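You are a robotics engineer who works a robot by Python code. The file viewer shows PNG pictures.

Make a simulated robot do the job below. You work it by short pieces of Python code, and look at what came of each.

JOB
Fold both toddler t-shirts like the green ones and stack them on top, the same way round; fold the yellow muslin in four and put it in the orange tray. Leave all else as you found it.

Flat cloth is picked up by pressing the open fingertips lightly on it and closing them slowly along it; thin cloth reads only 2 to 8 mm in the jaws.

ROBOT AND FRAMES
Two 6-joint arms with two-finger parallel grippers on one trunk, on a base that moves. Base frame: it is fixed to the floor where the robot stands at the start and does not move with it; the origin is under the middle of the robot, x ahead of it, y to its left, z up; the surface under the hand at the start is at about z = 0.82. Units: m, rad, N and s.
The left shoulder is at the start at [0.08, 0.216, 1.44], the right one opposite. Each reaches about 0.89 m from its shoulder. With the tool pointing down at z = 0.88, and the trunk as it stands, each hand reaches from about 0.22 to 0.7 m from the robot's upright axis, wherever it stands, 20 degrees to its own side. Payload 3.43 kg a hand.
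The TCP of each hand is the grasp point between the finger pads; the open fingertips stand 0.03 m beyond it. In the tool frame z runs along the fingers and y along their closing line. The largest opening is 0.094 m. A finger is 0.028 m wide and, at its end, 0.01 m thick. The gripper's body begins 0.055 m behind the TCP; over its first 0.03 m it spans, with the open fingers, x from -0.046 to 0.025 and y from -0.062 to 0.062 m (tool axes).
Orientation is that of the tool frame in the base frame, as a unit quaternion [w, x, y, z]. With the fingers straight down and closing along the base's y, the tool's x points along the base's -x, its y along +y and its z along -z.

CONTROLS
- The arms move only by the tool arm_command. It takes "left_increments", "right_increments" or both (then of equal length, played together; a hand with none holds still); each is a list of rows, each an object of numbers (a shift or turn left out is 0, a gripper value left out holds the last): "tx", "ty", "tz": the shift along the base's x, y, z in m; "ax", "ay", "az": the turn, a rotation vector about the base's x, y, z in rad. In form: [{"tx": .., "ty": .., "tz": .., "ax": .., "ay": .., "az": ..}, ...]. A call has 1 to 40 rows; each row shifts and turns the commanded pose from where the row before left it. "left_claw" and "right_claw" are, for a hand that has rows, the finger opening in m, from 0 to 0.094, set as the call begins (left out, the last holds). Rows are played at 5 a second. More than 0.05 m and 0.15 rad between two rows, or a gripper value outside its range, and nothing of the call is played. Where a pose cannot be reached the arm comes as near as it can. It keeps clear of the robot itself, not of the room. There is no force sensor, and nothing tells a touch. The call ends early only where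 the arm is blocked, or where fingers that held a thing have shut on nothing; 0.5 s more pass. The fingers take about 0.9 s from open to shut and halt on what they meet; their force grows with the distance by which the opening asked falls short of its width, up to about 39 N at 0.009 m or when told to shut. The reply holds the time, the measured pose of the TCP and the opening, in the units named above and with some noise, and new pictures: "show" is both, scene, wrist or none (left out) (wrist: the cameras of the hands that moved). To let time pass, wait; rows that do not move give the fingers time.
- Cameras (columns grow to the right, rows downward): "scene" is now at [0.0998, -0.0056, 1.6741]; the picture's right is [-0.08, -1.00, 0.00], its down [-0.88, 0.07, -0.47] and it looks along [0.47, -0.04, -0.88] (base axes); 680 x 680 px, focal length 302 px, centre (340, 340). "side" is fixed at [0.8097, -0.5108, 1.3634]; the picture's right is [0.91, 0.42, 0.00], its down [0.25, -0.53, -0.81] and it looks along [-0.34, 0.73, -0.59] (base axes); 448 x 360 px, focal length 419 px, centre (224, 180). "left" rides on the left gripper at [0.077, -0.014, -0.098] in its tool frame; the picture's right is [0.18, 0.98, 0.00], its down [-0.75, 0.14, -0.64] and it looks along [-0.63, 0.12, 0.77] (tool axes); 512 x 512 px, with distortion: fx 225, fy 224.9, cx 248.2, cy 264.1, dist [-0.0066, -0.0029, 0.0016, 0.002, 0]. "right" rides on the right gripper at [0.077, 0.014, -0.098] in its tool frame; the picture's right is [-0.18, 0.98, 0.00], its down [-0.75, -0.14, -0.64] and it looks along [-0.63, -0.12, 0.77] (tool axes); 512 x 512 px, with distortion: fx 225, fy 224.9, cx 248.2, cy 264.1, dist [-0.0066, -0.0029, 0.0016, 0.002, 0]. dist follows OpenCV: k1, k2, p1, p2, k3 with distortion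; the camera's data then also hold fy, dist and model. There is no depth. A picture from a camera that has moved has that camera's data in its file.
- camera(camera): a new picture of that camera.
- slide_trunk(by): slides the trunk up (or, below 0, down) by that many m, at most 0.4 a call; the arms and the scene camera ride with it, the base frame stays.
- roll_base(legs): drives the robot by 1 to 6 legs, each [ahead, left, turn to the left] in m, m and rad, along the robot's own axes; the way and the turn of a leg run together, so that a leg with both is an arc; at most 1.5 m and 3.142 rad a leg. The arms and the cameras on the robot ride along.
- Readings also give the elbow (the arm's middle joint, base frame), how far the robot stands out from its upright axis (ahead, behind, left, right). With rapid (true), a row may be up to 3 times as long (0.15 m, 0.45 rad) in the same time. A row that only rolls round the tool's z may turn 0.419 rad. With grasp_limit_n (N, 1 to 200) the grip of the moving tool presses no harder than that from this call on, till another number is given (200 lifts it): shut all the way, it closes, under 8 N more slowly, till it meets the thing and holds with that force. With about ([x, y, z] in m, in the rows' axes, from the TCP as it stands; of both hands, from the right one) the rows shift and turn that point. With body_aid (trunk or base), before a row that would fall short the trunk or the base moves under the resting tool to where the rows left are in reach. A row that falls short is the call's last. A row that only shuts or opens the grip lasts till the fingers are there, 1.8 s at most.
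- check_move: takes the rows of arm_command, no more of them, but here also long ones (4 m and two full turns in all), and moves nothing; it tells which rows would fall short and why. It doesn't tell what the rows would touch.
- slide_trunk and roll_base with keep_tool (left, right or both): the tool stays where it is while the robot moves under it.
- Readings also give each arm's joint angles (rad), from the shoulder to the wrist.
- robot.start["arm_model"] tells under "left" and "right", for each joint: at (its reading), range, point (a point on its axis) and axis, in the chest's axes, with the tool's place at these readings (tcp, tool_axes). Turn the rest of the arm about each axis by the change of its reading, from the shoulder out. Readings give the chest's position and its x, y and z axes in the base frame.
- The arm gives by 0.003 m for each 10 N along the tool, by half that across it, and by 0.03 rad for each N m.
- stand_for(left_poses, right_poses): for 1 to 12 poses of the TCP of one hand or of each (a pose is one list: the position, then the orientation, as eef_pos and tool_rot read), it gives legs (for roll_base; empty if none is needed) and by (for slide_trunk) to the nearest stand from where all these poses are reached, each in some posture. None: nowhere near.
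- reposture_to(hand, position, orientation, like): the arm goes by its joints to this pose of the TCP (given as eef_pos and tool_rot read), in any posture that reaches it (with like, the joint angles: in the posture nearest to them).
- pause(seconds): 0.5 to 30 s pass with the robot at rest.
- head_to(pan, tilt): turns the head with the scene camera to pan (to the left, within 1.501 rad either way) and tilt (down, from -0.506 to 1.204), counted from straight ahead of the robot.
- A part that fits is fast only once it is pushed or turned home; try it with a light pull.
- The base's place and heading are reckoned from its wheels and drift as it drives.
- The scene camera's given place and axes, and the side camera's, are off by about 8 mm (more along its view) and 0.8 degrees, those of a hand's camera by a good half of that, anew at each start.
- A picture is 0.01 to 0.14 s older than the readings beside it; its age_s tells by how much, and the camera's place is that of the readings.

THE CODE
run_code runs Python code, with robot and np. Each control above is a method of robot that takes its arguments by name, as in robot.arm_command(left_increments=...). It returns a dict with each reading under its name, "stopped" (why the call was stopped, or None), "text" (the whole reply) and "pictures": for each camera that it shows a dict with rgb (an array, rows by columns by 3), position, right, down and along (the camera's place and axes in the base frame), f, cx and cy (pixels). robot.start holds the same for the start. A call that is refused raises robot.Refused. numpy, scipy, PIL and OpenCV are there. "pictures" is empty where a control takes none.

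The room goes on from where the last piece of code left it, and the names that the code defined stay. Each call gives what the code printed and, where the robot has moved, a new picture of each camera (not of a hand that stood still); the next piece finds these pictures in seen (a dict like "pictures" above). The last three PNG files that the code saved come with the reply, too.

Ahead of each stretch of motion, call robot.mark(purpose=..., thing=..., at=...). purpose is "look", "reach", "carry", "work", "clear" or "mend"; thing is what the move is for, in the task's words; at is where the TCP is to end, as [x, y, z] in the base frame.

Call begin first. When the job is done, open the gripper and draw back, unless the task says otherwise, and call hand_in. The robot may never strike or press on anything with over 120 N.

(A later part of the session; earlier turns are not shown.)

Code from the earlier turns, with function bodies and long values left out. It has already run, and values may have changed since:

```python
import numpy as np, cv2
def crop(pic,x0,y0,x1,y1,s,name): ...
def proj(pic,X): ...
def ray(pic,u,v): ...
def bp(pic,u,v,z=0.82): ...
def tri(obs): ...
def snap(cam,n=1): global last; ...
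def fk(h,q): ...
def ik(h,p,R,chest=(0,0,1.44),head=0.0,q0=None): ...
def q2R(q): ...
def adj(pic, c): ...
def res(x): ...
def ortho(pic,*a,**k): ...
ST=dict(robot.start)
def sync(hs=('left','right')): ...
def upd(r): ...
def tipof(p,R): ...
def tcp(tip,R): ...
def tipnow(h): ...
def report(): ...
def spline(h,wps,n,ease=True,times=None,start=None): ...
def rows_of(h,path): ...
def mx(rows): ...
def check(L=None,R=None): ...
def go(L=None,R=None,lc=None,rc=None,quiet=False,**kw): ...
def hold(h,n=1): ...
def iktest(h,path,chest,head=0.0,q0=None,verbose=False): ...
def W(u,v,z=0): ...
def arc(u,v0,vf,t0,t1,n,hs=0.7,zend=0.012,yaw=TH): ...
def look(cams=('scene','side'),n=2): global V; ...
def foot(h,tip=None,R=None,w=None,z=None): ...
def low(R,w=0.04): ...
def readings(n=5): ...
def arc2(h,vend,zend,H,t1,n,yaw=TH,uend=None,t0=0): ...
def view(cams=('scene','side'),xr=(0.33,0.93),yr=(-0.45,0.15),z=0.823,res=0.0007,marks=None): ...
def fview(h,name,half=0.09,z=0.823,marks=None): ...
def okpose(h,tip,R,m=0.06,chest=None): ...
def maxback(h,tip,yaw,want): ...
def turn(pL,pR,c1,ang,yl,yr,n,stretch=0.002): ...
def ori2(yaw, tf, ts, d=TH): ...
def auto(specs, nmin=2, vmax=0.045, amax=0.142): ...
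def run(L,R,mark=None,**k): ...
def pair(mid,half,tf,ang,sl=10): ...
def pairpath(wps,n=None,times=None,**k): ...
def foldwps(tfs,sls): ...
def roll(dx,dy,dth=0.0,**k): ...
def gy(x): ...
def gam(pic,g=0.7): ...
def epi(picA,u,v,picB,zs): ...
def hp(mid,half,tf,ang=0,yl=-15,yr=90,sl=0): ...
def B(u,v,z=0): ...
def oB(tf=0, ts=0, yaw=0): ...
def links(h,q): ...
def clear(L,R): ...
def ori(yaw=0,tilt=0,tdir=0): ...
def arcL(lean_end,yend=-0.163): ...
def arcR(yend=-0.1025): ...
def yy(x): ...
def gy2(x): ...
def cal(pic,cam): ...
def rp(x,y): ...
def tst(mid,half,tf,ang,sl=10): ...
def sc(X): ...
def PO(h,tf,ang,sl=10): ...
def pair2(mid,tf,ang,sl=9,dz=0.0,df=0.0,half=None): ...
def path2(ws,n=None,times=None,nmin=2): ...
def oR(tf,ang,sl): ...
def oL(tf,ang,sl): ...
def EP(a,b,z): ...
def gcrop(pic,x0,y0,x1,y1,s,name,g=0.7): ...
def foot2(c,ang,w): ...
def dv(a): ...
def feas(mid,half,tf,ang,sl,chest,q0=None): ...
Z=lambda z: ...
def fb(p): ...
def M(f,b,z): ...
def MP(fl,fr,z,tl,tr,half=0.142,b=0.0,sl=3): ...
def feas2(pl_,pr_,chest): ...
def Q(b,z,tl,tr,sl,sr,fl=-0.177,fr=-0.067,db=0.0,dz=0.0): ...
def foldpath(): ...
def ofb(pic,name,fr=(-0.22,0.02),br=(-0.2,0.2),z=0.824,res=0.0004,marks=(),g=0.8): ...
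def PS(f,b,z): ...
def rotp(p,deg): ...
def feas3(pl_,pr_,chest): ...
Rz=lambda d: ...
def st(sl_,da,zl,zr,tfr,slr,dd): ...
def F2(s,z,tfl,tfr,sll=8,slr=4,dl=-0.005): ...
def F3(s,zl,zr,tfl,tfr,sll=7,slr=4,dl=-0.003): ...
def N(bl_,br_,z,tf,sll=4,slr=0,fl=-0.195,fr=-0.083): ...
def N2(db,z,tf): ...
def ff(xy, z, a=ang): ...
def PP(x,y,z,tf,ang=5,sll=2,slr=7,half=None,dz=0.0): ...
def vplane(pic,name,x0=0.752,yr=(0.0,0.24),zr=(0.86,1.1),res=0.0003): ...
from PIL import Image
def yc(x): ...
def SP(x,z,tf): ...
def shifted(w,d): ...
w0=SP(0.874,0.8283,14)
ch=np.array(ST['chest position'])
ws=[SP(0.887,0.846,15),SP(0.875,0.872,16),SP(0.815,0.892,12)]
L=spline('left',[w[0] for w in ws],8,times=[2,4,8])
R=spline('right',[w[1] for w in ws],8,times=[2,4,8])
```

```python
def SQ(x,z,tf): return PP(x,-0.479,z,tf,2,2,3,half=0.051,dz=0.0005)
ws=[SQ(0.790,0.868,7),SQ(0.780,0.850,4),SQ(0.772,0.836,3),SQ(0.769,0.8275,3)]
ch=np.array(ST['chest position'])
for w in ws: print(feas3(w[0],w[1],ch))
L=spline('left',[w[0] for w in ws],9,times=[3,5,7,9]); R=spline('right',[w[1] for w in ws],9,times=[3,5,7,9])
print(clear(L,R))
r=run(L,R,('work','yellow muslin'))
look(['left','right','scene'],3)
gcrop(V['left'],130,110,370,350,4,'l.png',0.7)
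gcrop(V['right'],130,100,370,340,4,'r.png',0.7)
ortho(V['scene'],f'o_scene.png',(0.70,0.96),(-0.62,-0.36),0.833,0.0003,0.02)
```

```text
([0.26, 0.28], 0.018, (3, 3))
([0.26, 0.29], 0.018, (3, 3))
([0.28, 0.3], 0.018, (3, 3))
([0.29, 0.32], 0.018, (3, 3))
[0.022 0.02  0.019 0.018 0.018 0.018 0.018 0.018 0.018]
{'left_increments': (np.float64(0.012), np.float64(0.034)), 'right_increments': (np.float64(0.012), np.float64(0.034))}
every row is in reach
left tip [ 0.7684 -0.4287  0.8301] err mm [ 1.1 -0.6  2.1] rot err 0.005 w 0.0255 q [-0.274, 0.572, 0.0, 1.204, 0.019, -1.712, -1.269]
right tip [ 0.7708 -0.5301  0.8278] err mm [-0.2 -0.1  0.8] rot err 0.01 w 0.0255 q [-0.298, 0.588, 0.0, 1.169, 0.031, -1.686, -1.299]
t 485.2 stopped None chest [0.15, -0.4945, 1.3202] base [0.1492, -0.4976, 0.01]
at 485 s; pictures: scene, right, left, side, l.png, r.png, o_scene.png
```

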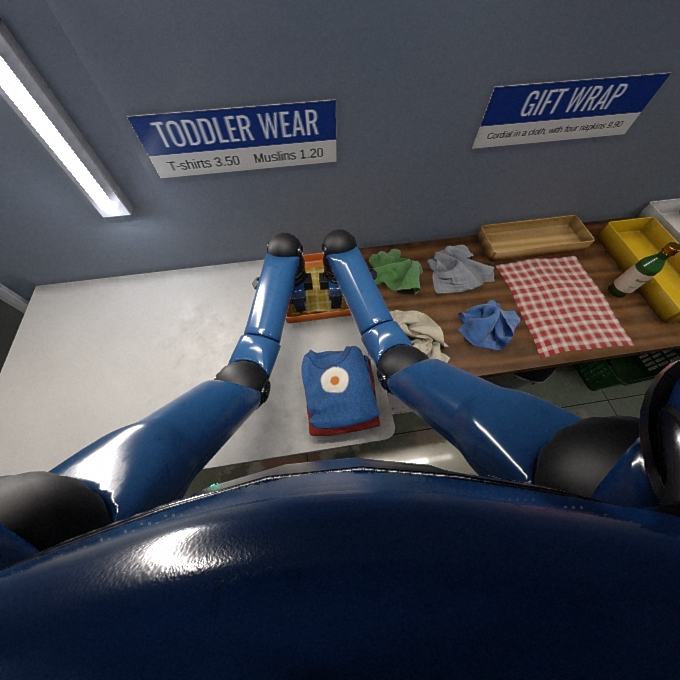

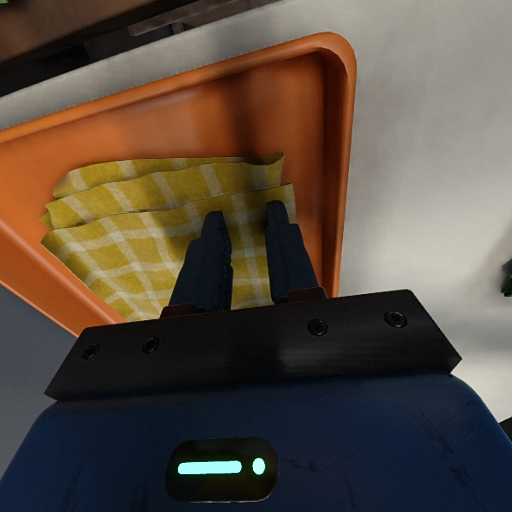

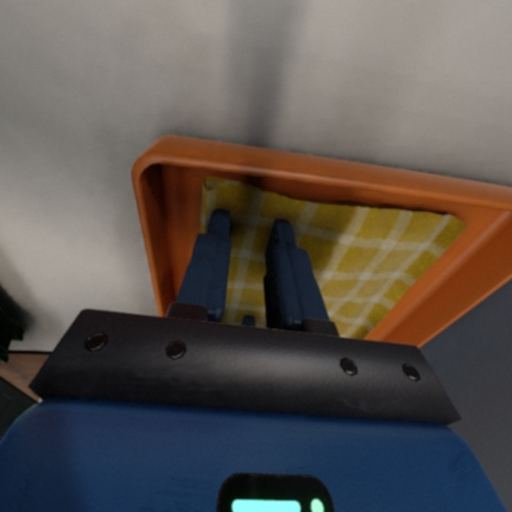

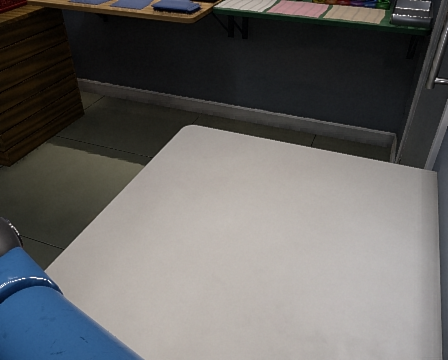

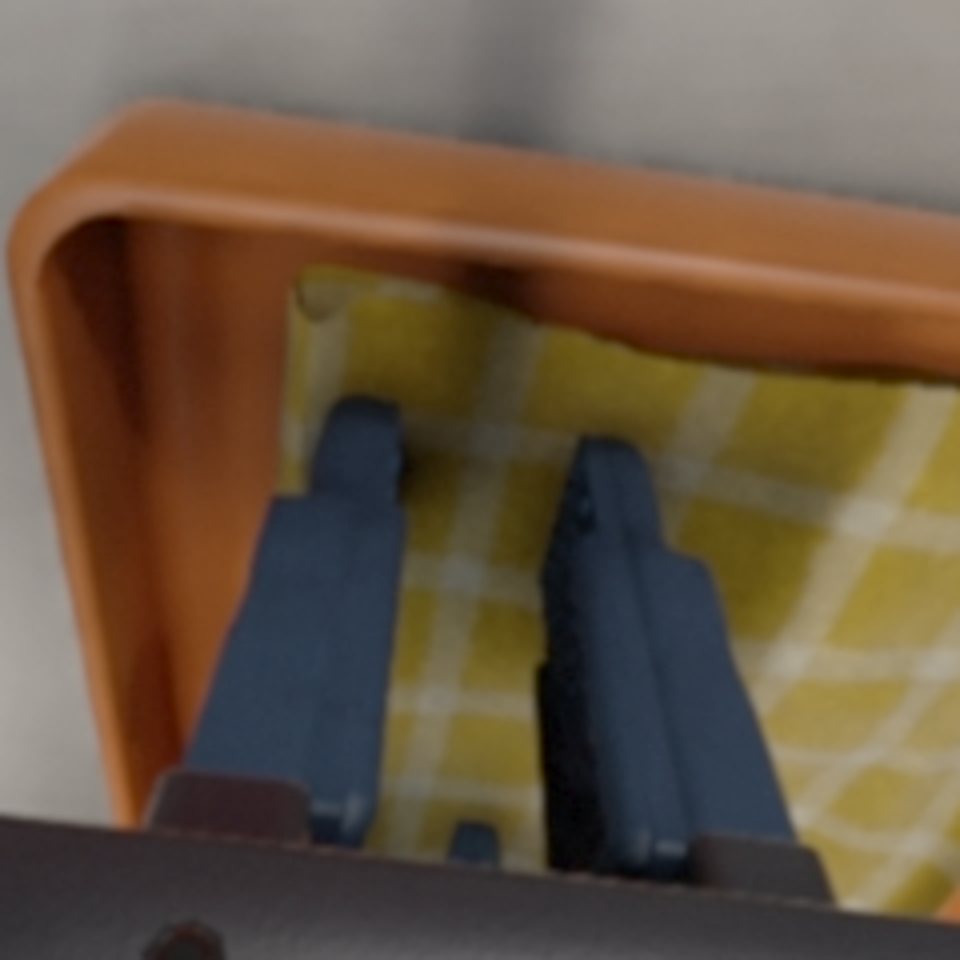

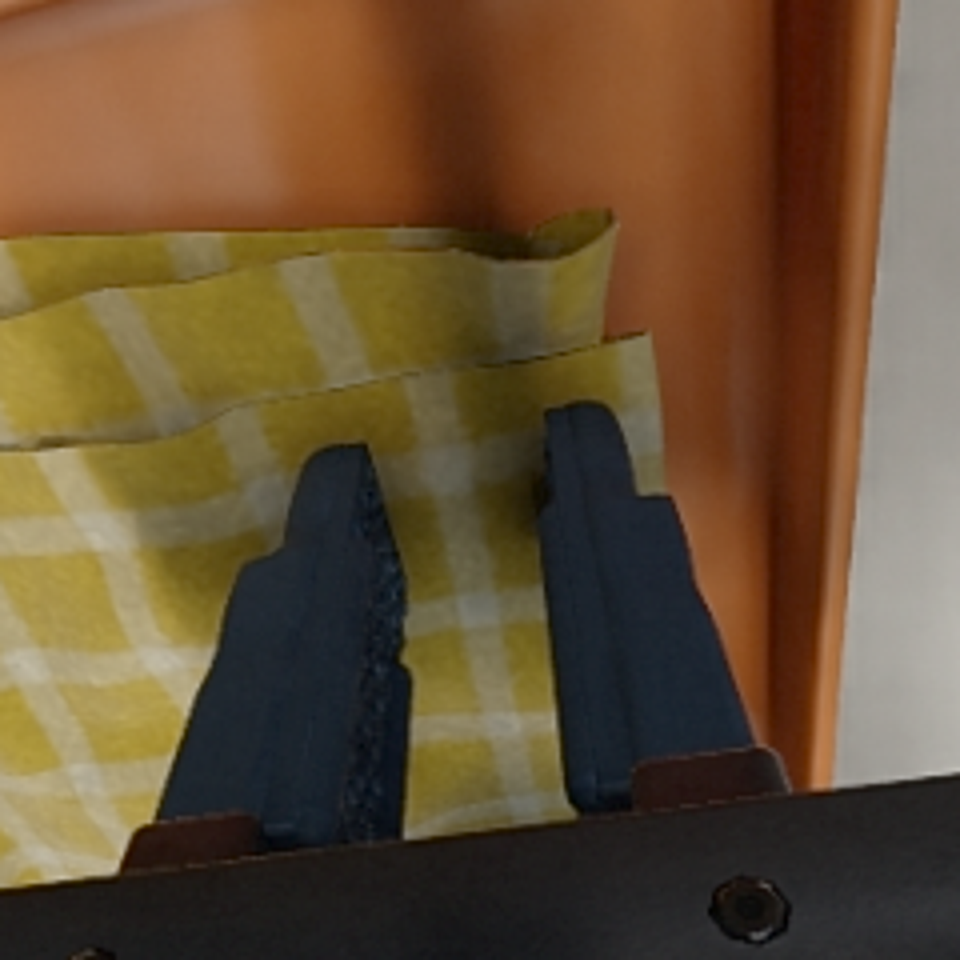

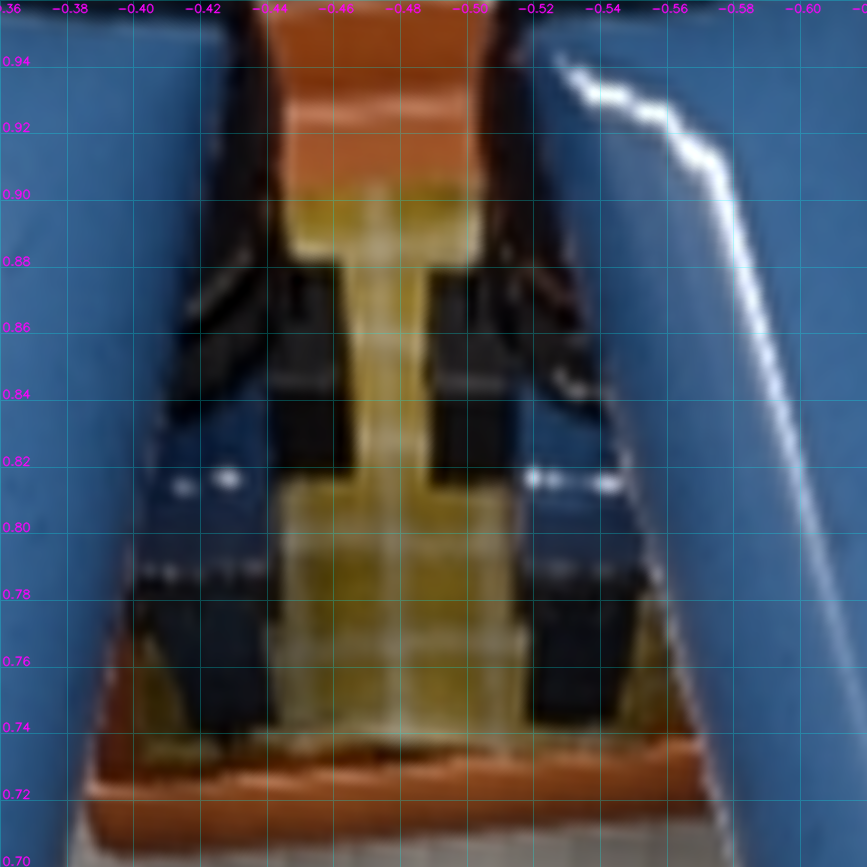

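```python
robot.mark(purpose='clear',thing='yellow muslin',at=[0.767,-0.43,0.98])
r=robot.slide_trunk(by=0.12); upd(r); sync(); report()
look(['left','right','scene'],4)
for c in ('left','right'):
    ortho(V[c],f'o_{c}.png',(0.70,0.96),(-0.62,-0.36),0.833,0.0003,0.02)
ortho(V['scene'],f'o_scene.png',(0.70,0.96),(-0.62,-0.36),0.833,0.0003,0.02)
print(np.round(V['left']['position'],3),np.round(V['right']['position'],3),np.round(V['scene']['position'],3))
```

```text
left tip [ 0.7665 -0.4273  0.9463] err mm [0. 0. 0.] rot err 0.0 w 0.0258 q [-0.274, 0.567, 0.0, 1.204, 0.017, -1.712, -1.269]
right tip [ 0.7708 -0.5299  0.9454] err mm [0. 0. 0.] rot err 0.0 w 0.0258 q [-0.298, 0.586, 0.0, 1.166, 0.033, -1.684, -1.299]
t 487.2 stopped None chest [0.151, -0.4942, 1.4401] base [0.1491, -0.4975, 0.01]
[ 0.743 -0.346  1.069] [ 0.753 -0.609  1.066] [ 0.248 -0.502  1.684]
at 487 s; pictures: scene, right, left, side, o_left.png, o_right.png, o_scene.png
```

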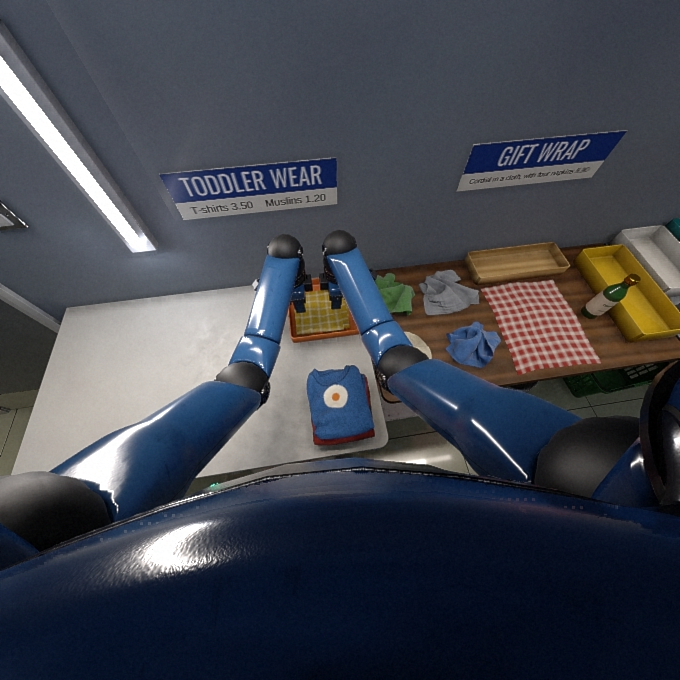

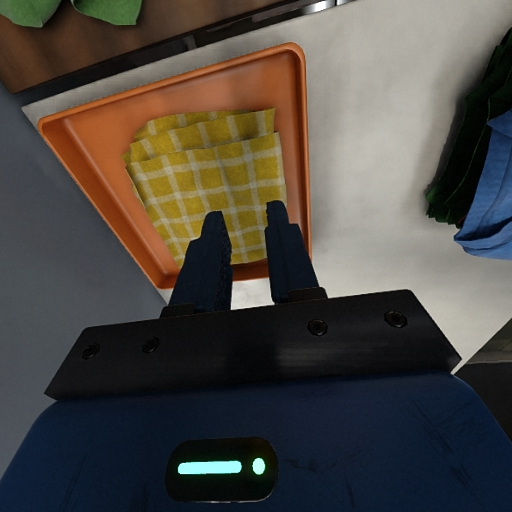

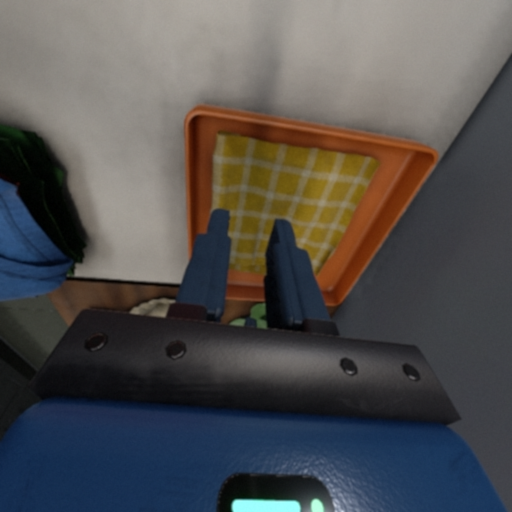

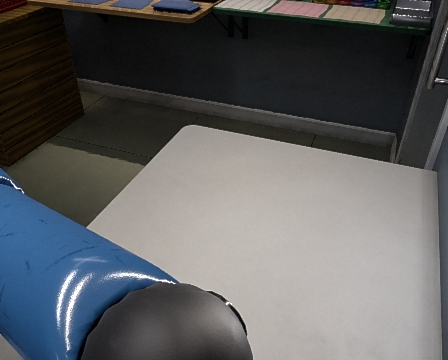

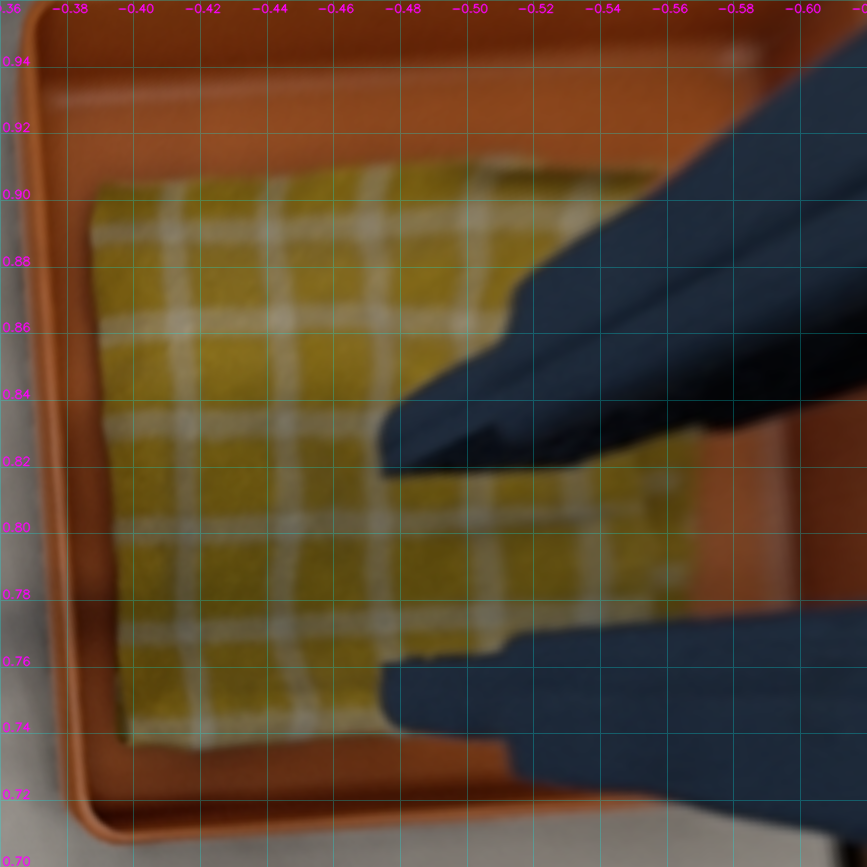

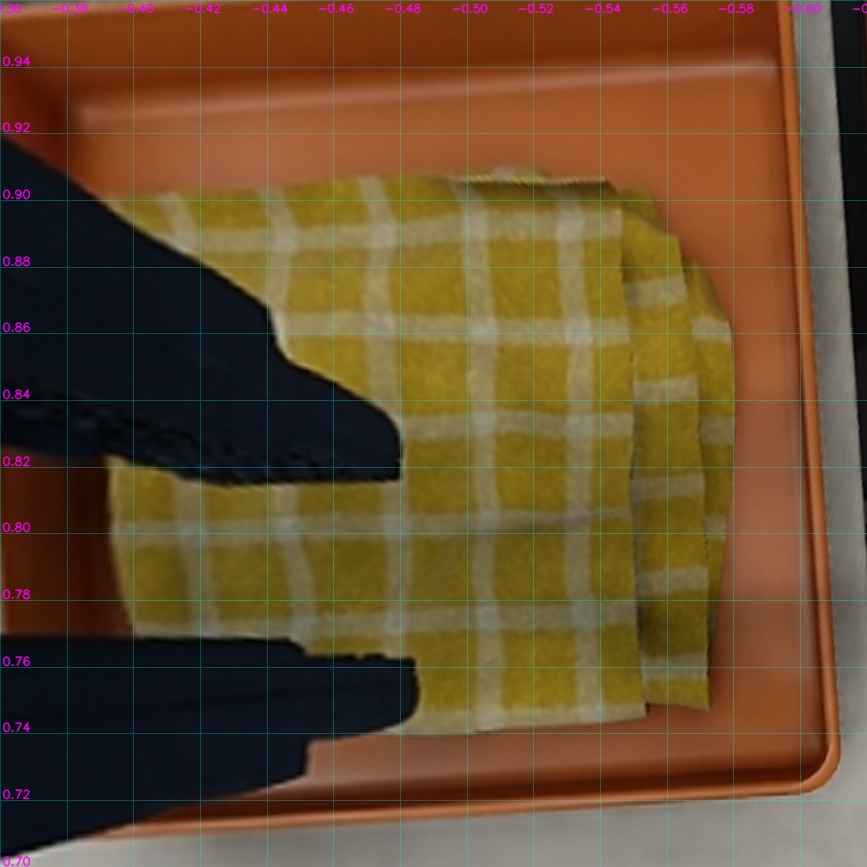

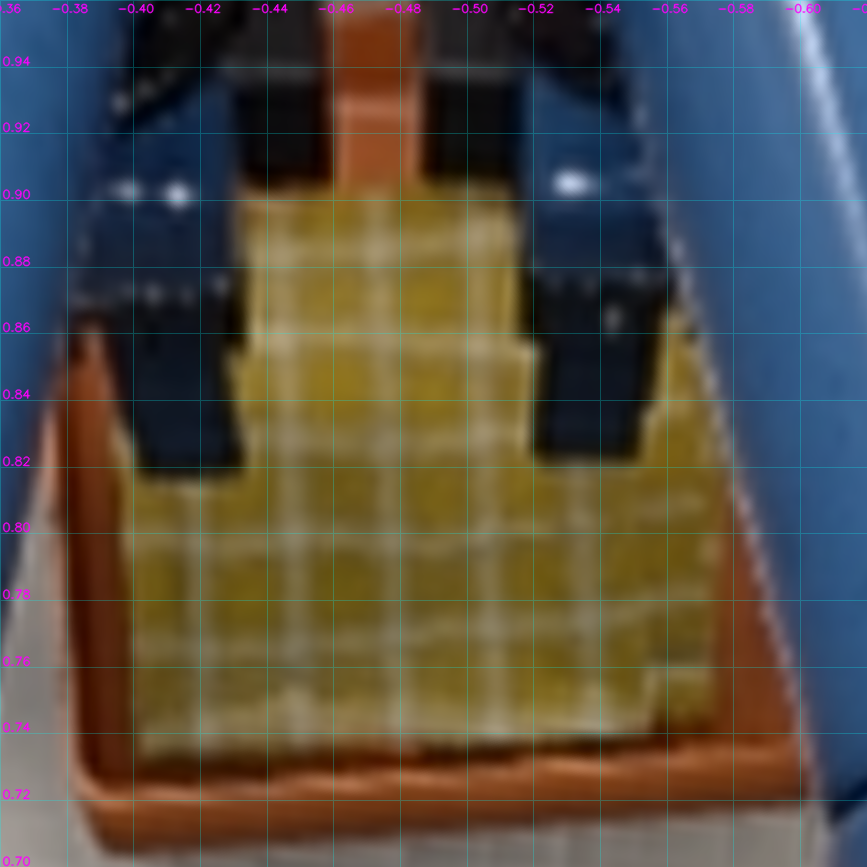

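```python
ws=[PP(0.745,-0.485,0.975,8,2,3,4,half=0.10),PP(0.665,-0.495,1.02,14,1,3,3,half=0.24)]
ch=np.array(ST['chest position'])
for w in ws: print(feas3(w[0],w[1],ch))
L=spline('left',[w[0] for w in ws],10); R=spline('right',[w[1] for w in ws],10)
print(clear(L,R))
r=run(L,R,('clear','yellow muslin'),lc=0.094,rc=0.094)
look(['left','right','scene'],4)
gcrop(V['scene'],250,255,430,465,5,'sc.png',0.8)
Image.fromarray(V['left']['rgb']).resize((1024,1024),Image.LANCZOS).point(lambda v:int(255*(v/255)**0.7)).save('l.png')
Image.fromarray(V['right']['rgb']).resize((1024,1024),Image.LANCZOS).point(lambda v:int(255*(v/255)**0.6)).save('r.png')
```

```text
([0.2, 0.22], 0.125, (3, 3))
([0.04, 0.05], 0.311, (0, 0))
[0.043 0.076 0.116 0.16  0.206 0.252 0.298 0.311 0.311 0.311]
{'left_increments': (np.float64(0.027), np.float64(0.034)), 'right_increments': (np.float64(0.03), np.float64(0.031))}
every row is in reach
left tip [ 0.6608 -0.2556  1.021 ] err mm [-0.  -0.4  0.9] rot err 0.007 w 0.0939 q [0.082, 0.176, 0.0, 2.03, 0.084, -1.965, -1.609]
right tip [ 0.6686 -0.7352  1.0215] err mm [-0.6 -0.3  1.5] rot err 0.003 w 0.0939 q [0.115, 0.188, 0.0, 2.016, 0.091, -1.967, -1.655]
t 489.7 stopped None chest [0.1501, -0.4942, 1.4401] base [0.149, -0.4975, 0.01]
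at 490 s; pictures: scene, right, left, side, sc.png, l.png, r.png
```

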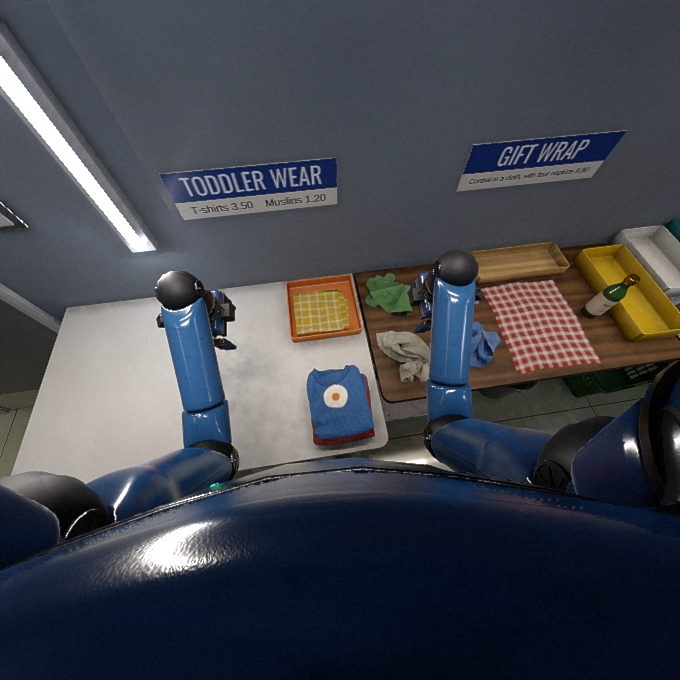

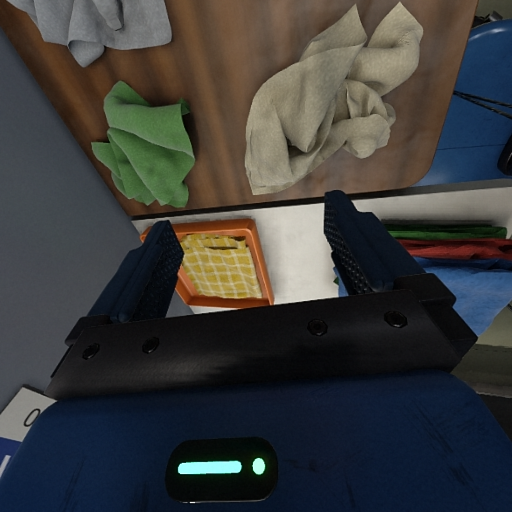

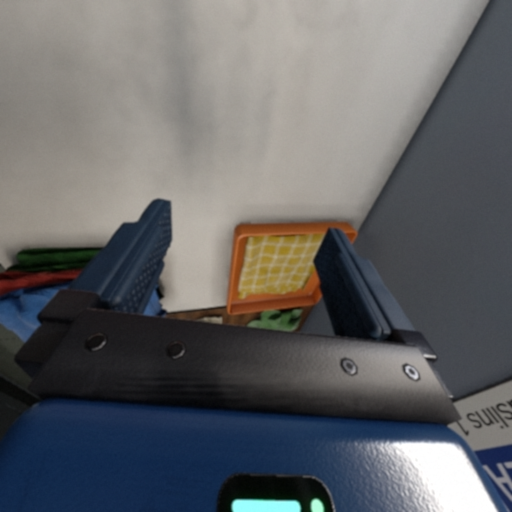

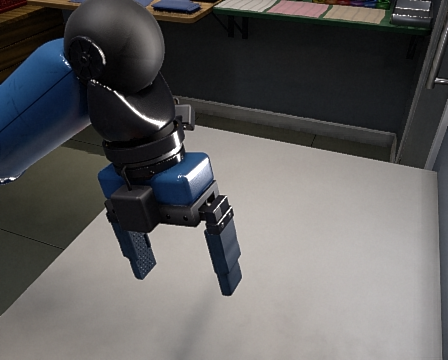

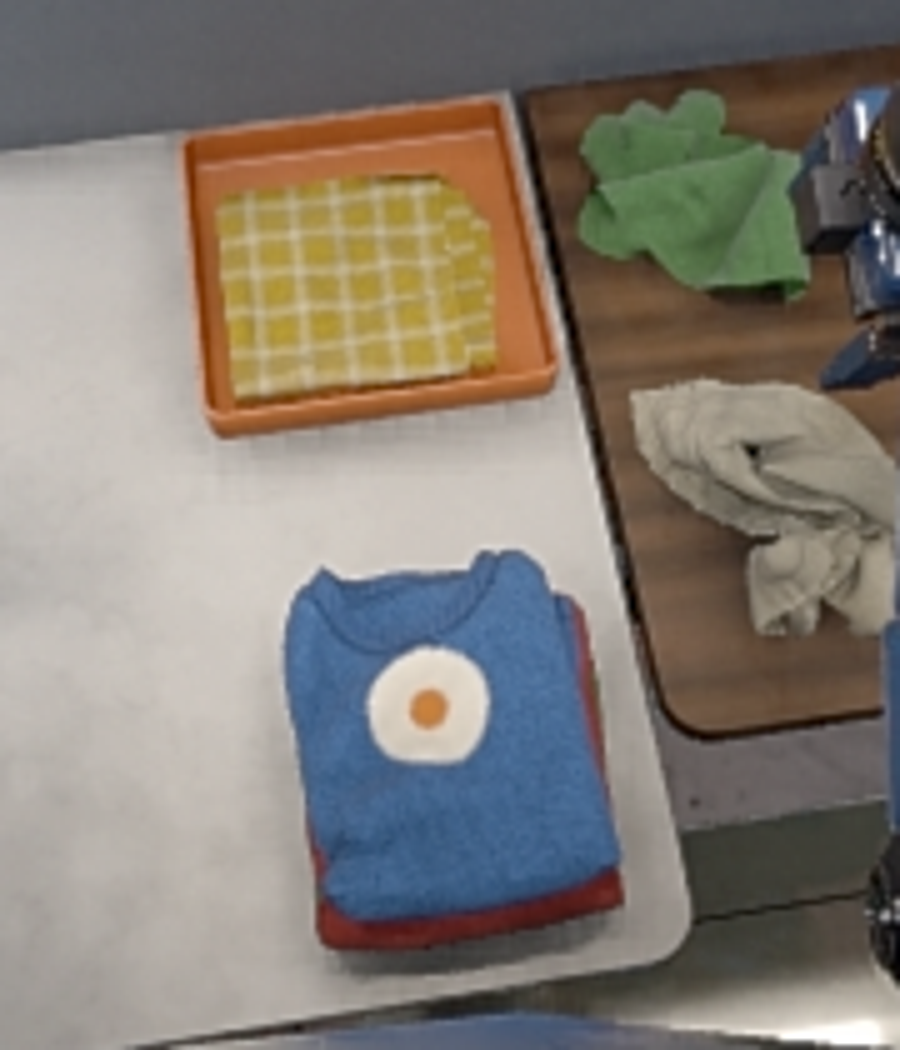

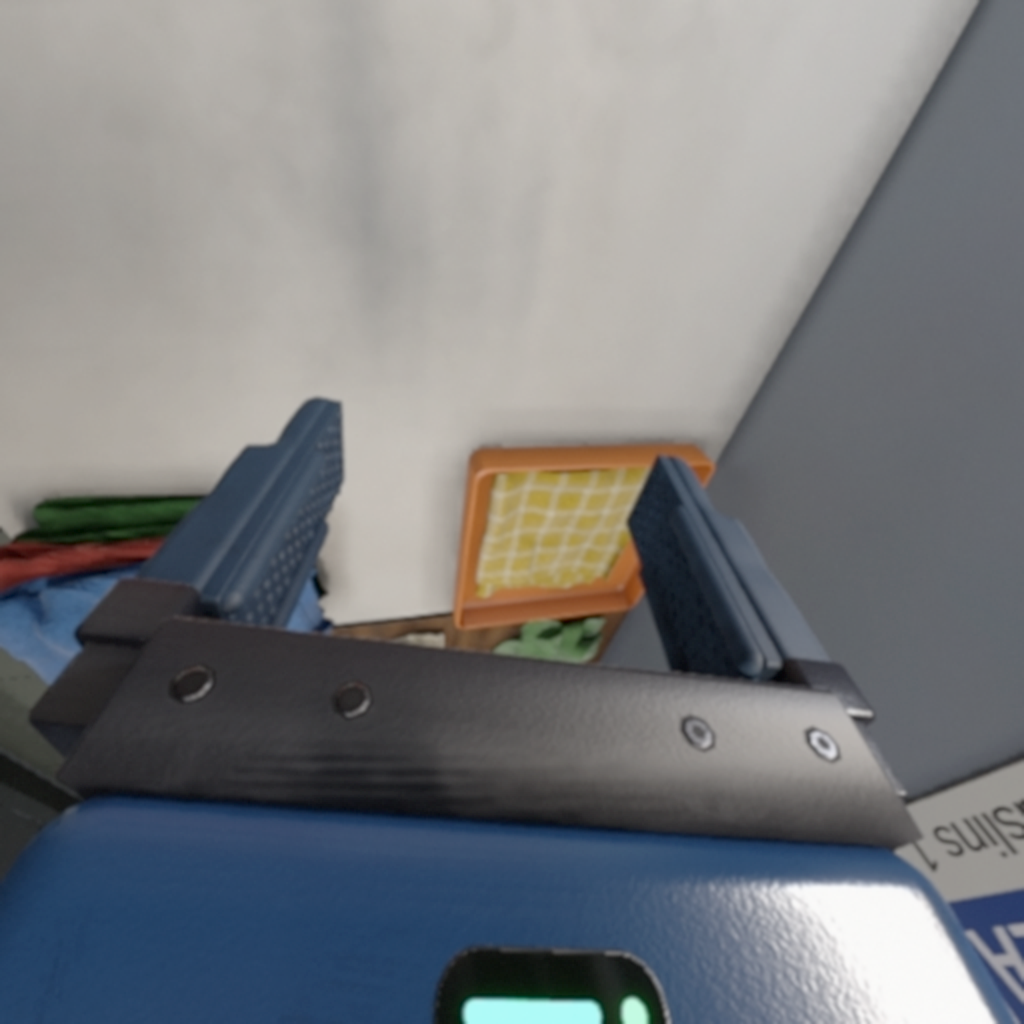

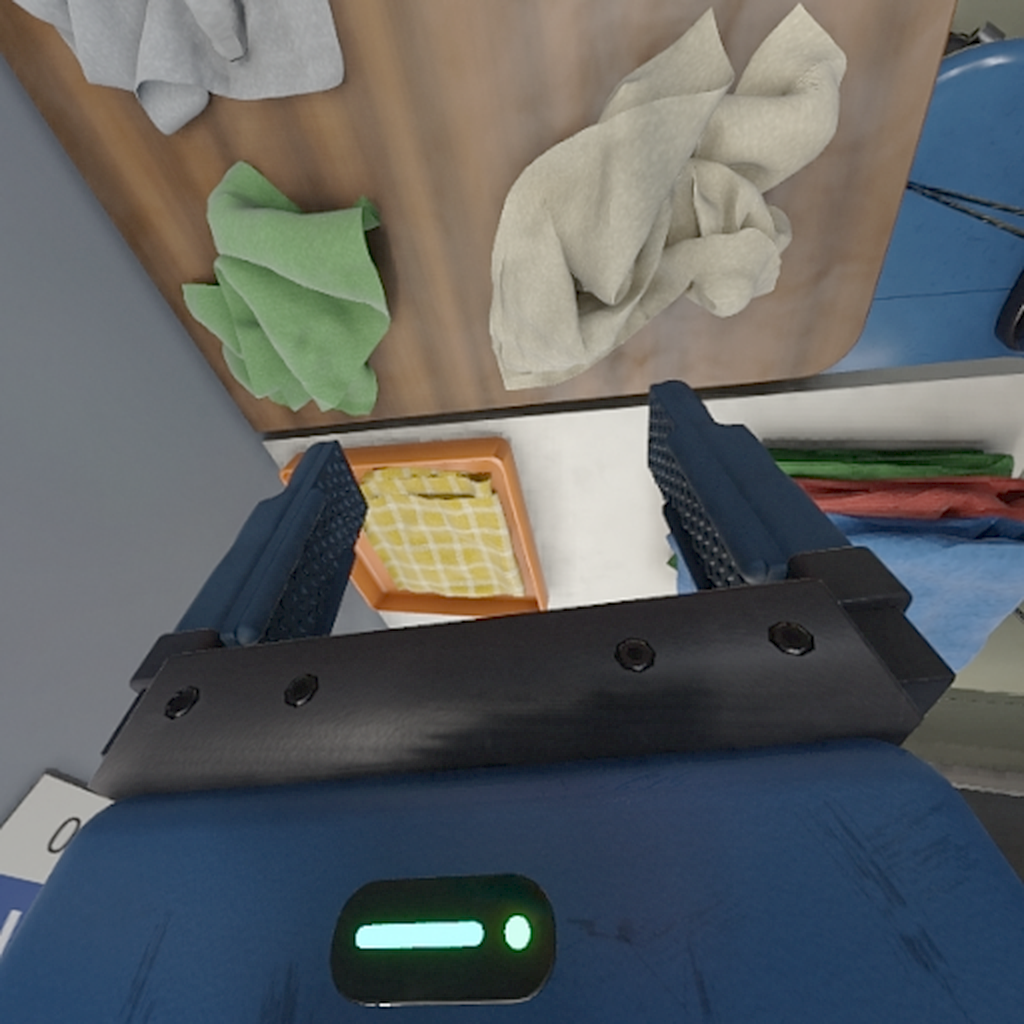

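```python
s0=robot.start['pictures']['scene']
Image.fromarray(s0['rgb']).save('start.png')
try:
    p0=cal(s0,'scene')
except Exception as e:
    print(e); p0=s0
ortho(p0,'o_start.png',(0.32,0.98),(-0.75,-0.25),0.85,0.0008,0.05)
ortho(V['scene'],'o_end.png',(0.32,0.98),(-0.75,-0.25),0.88,0.0008,0.05)
```

```text
at 490 s; pictures: start.png, o_start.png, o_end.png
```

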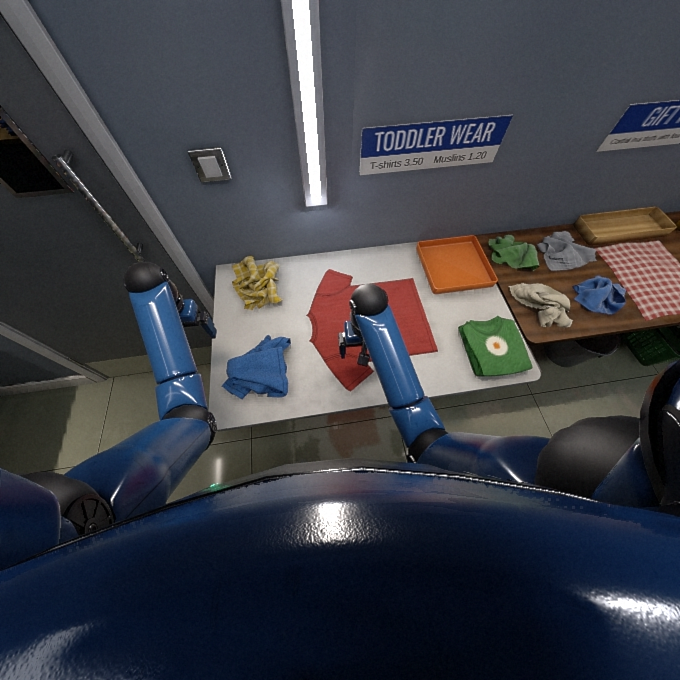

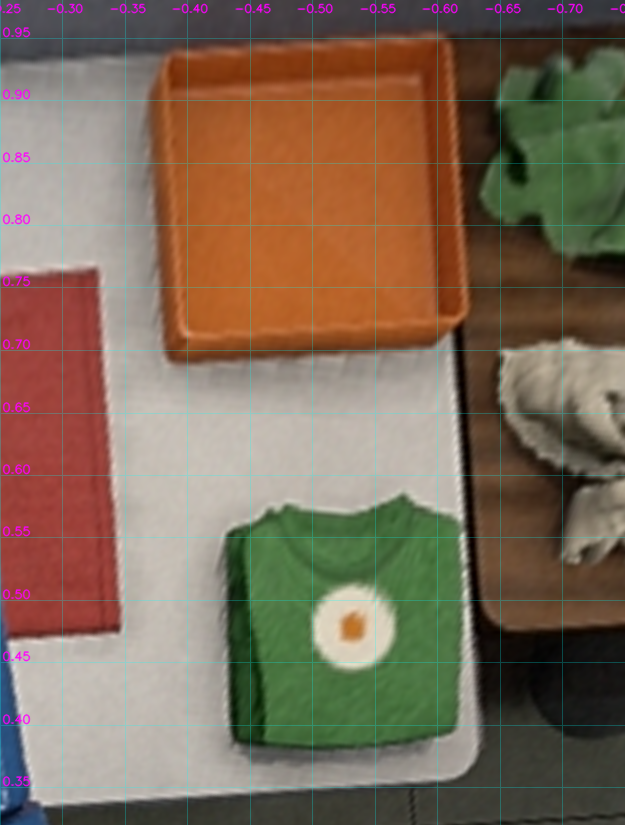

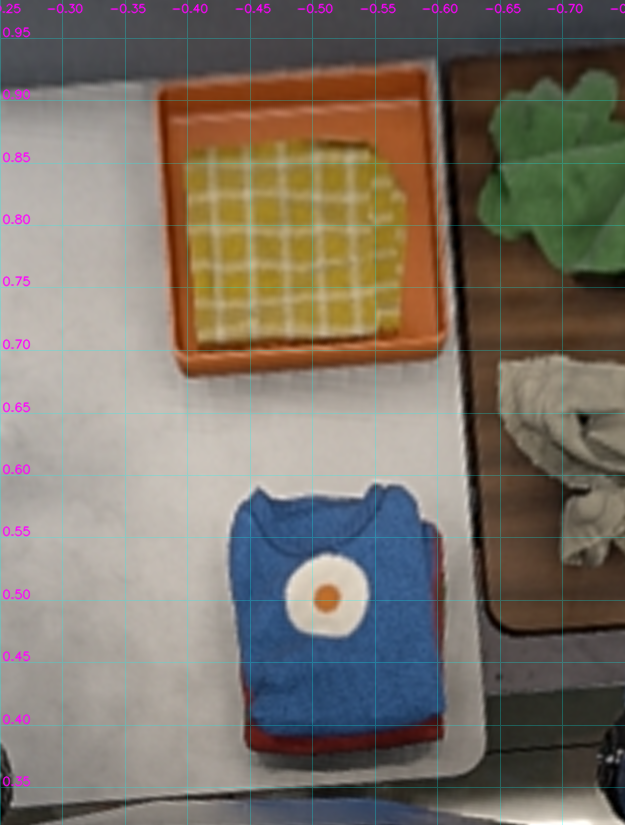

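Request:
hand_in()

```text
Handed in.
```

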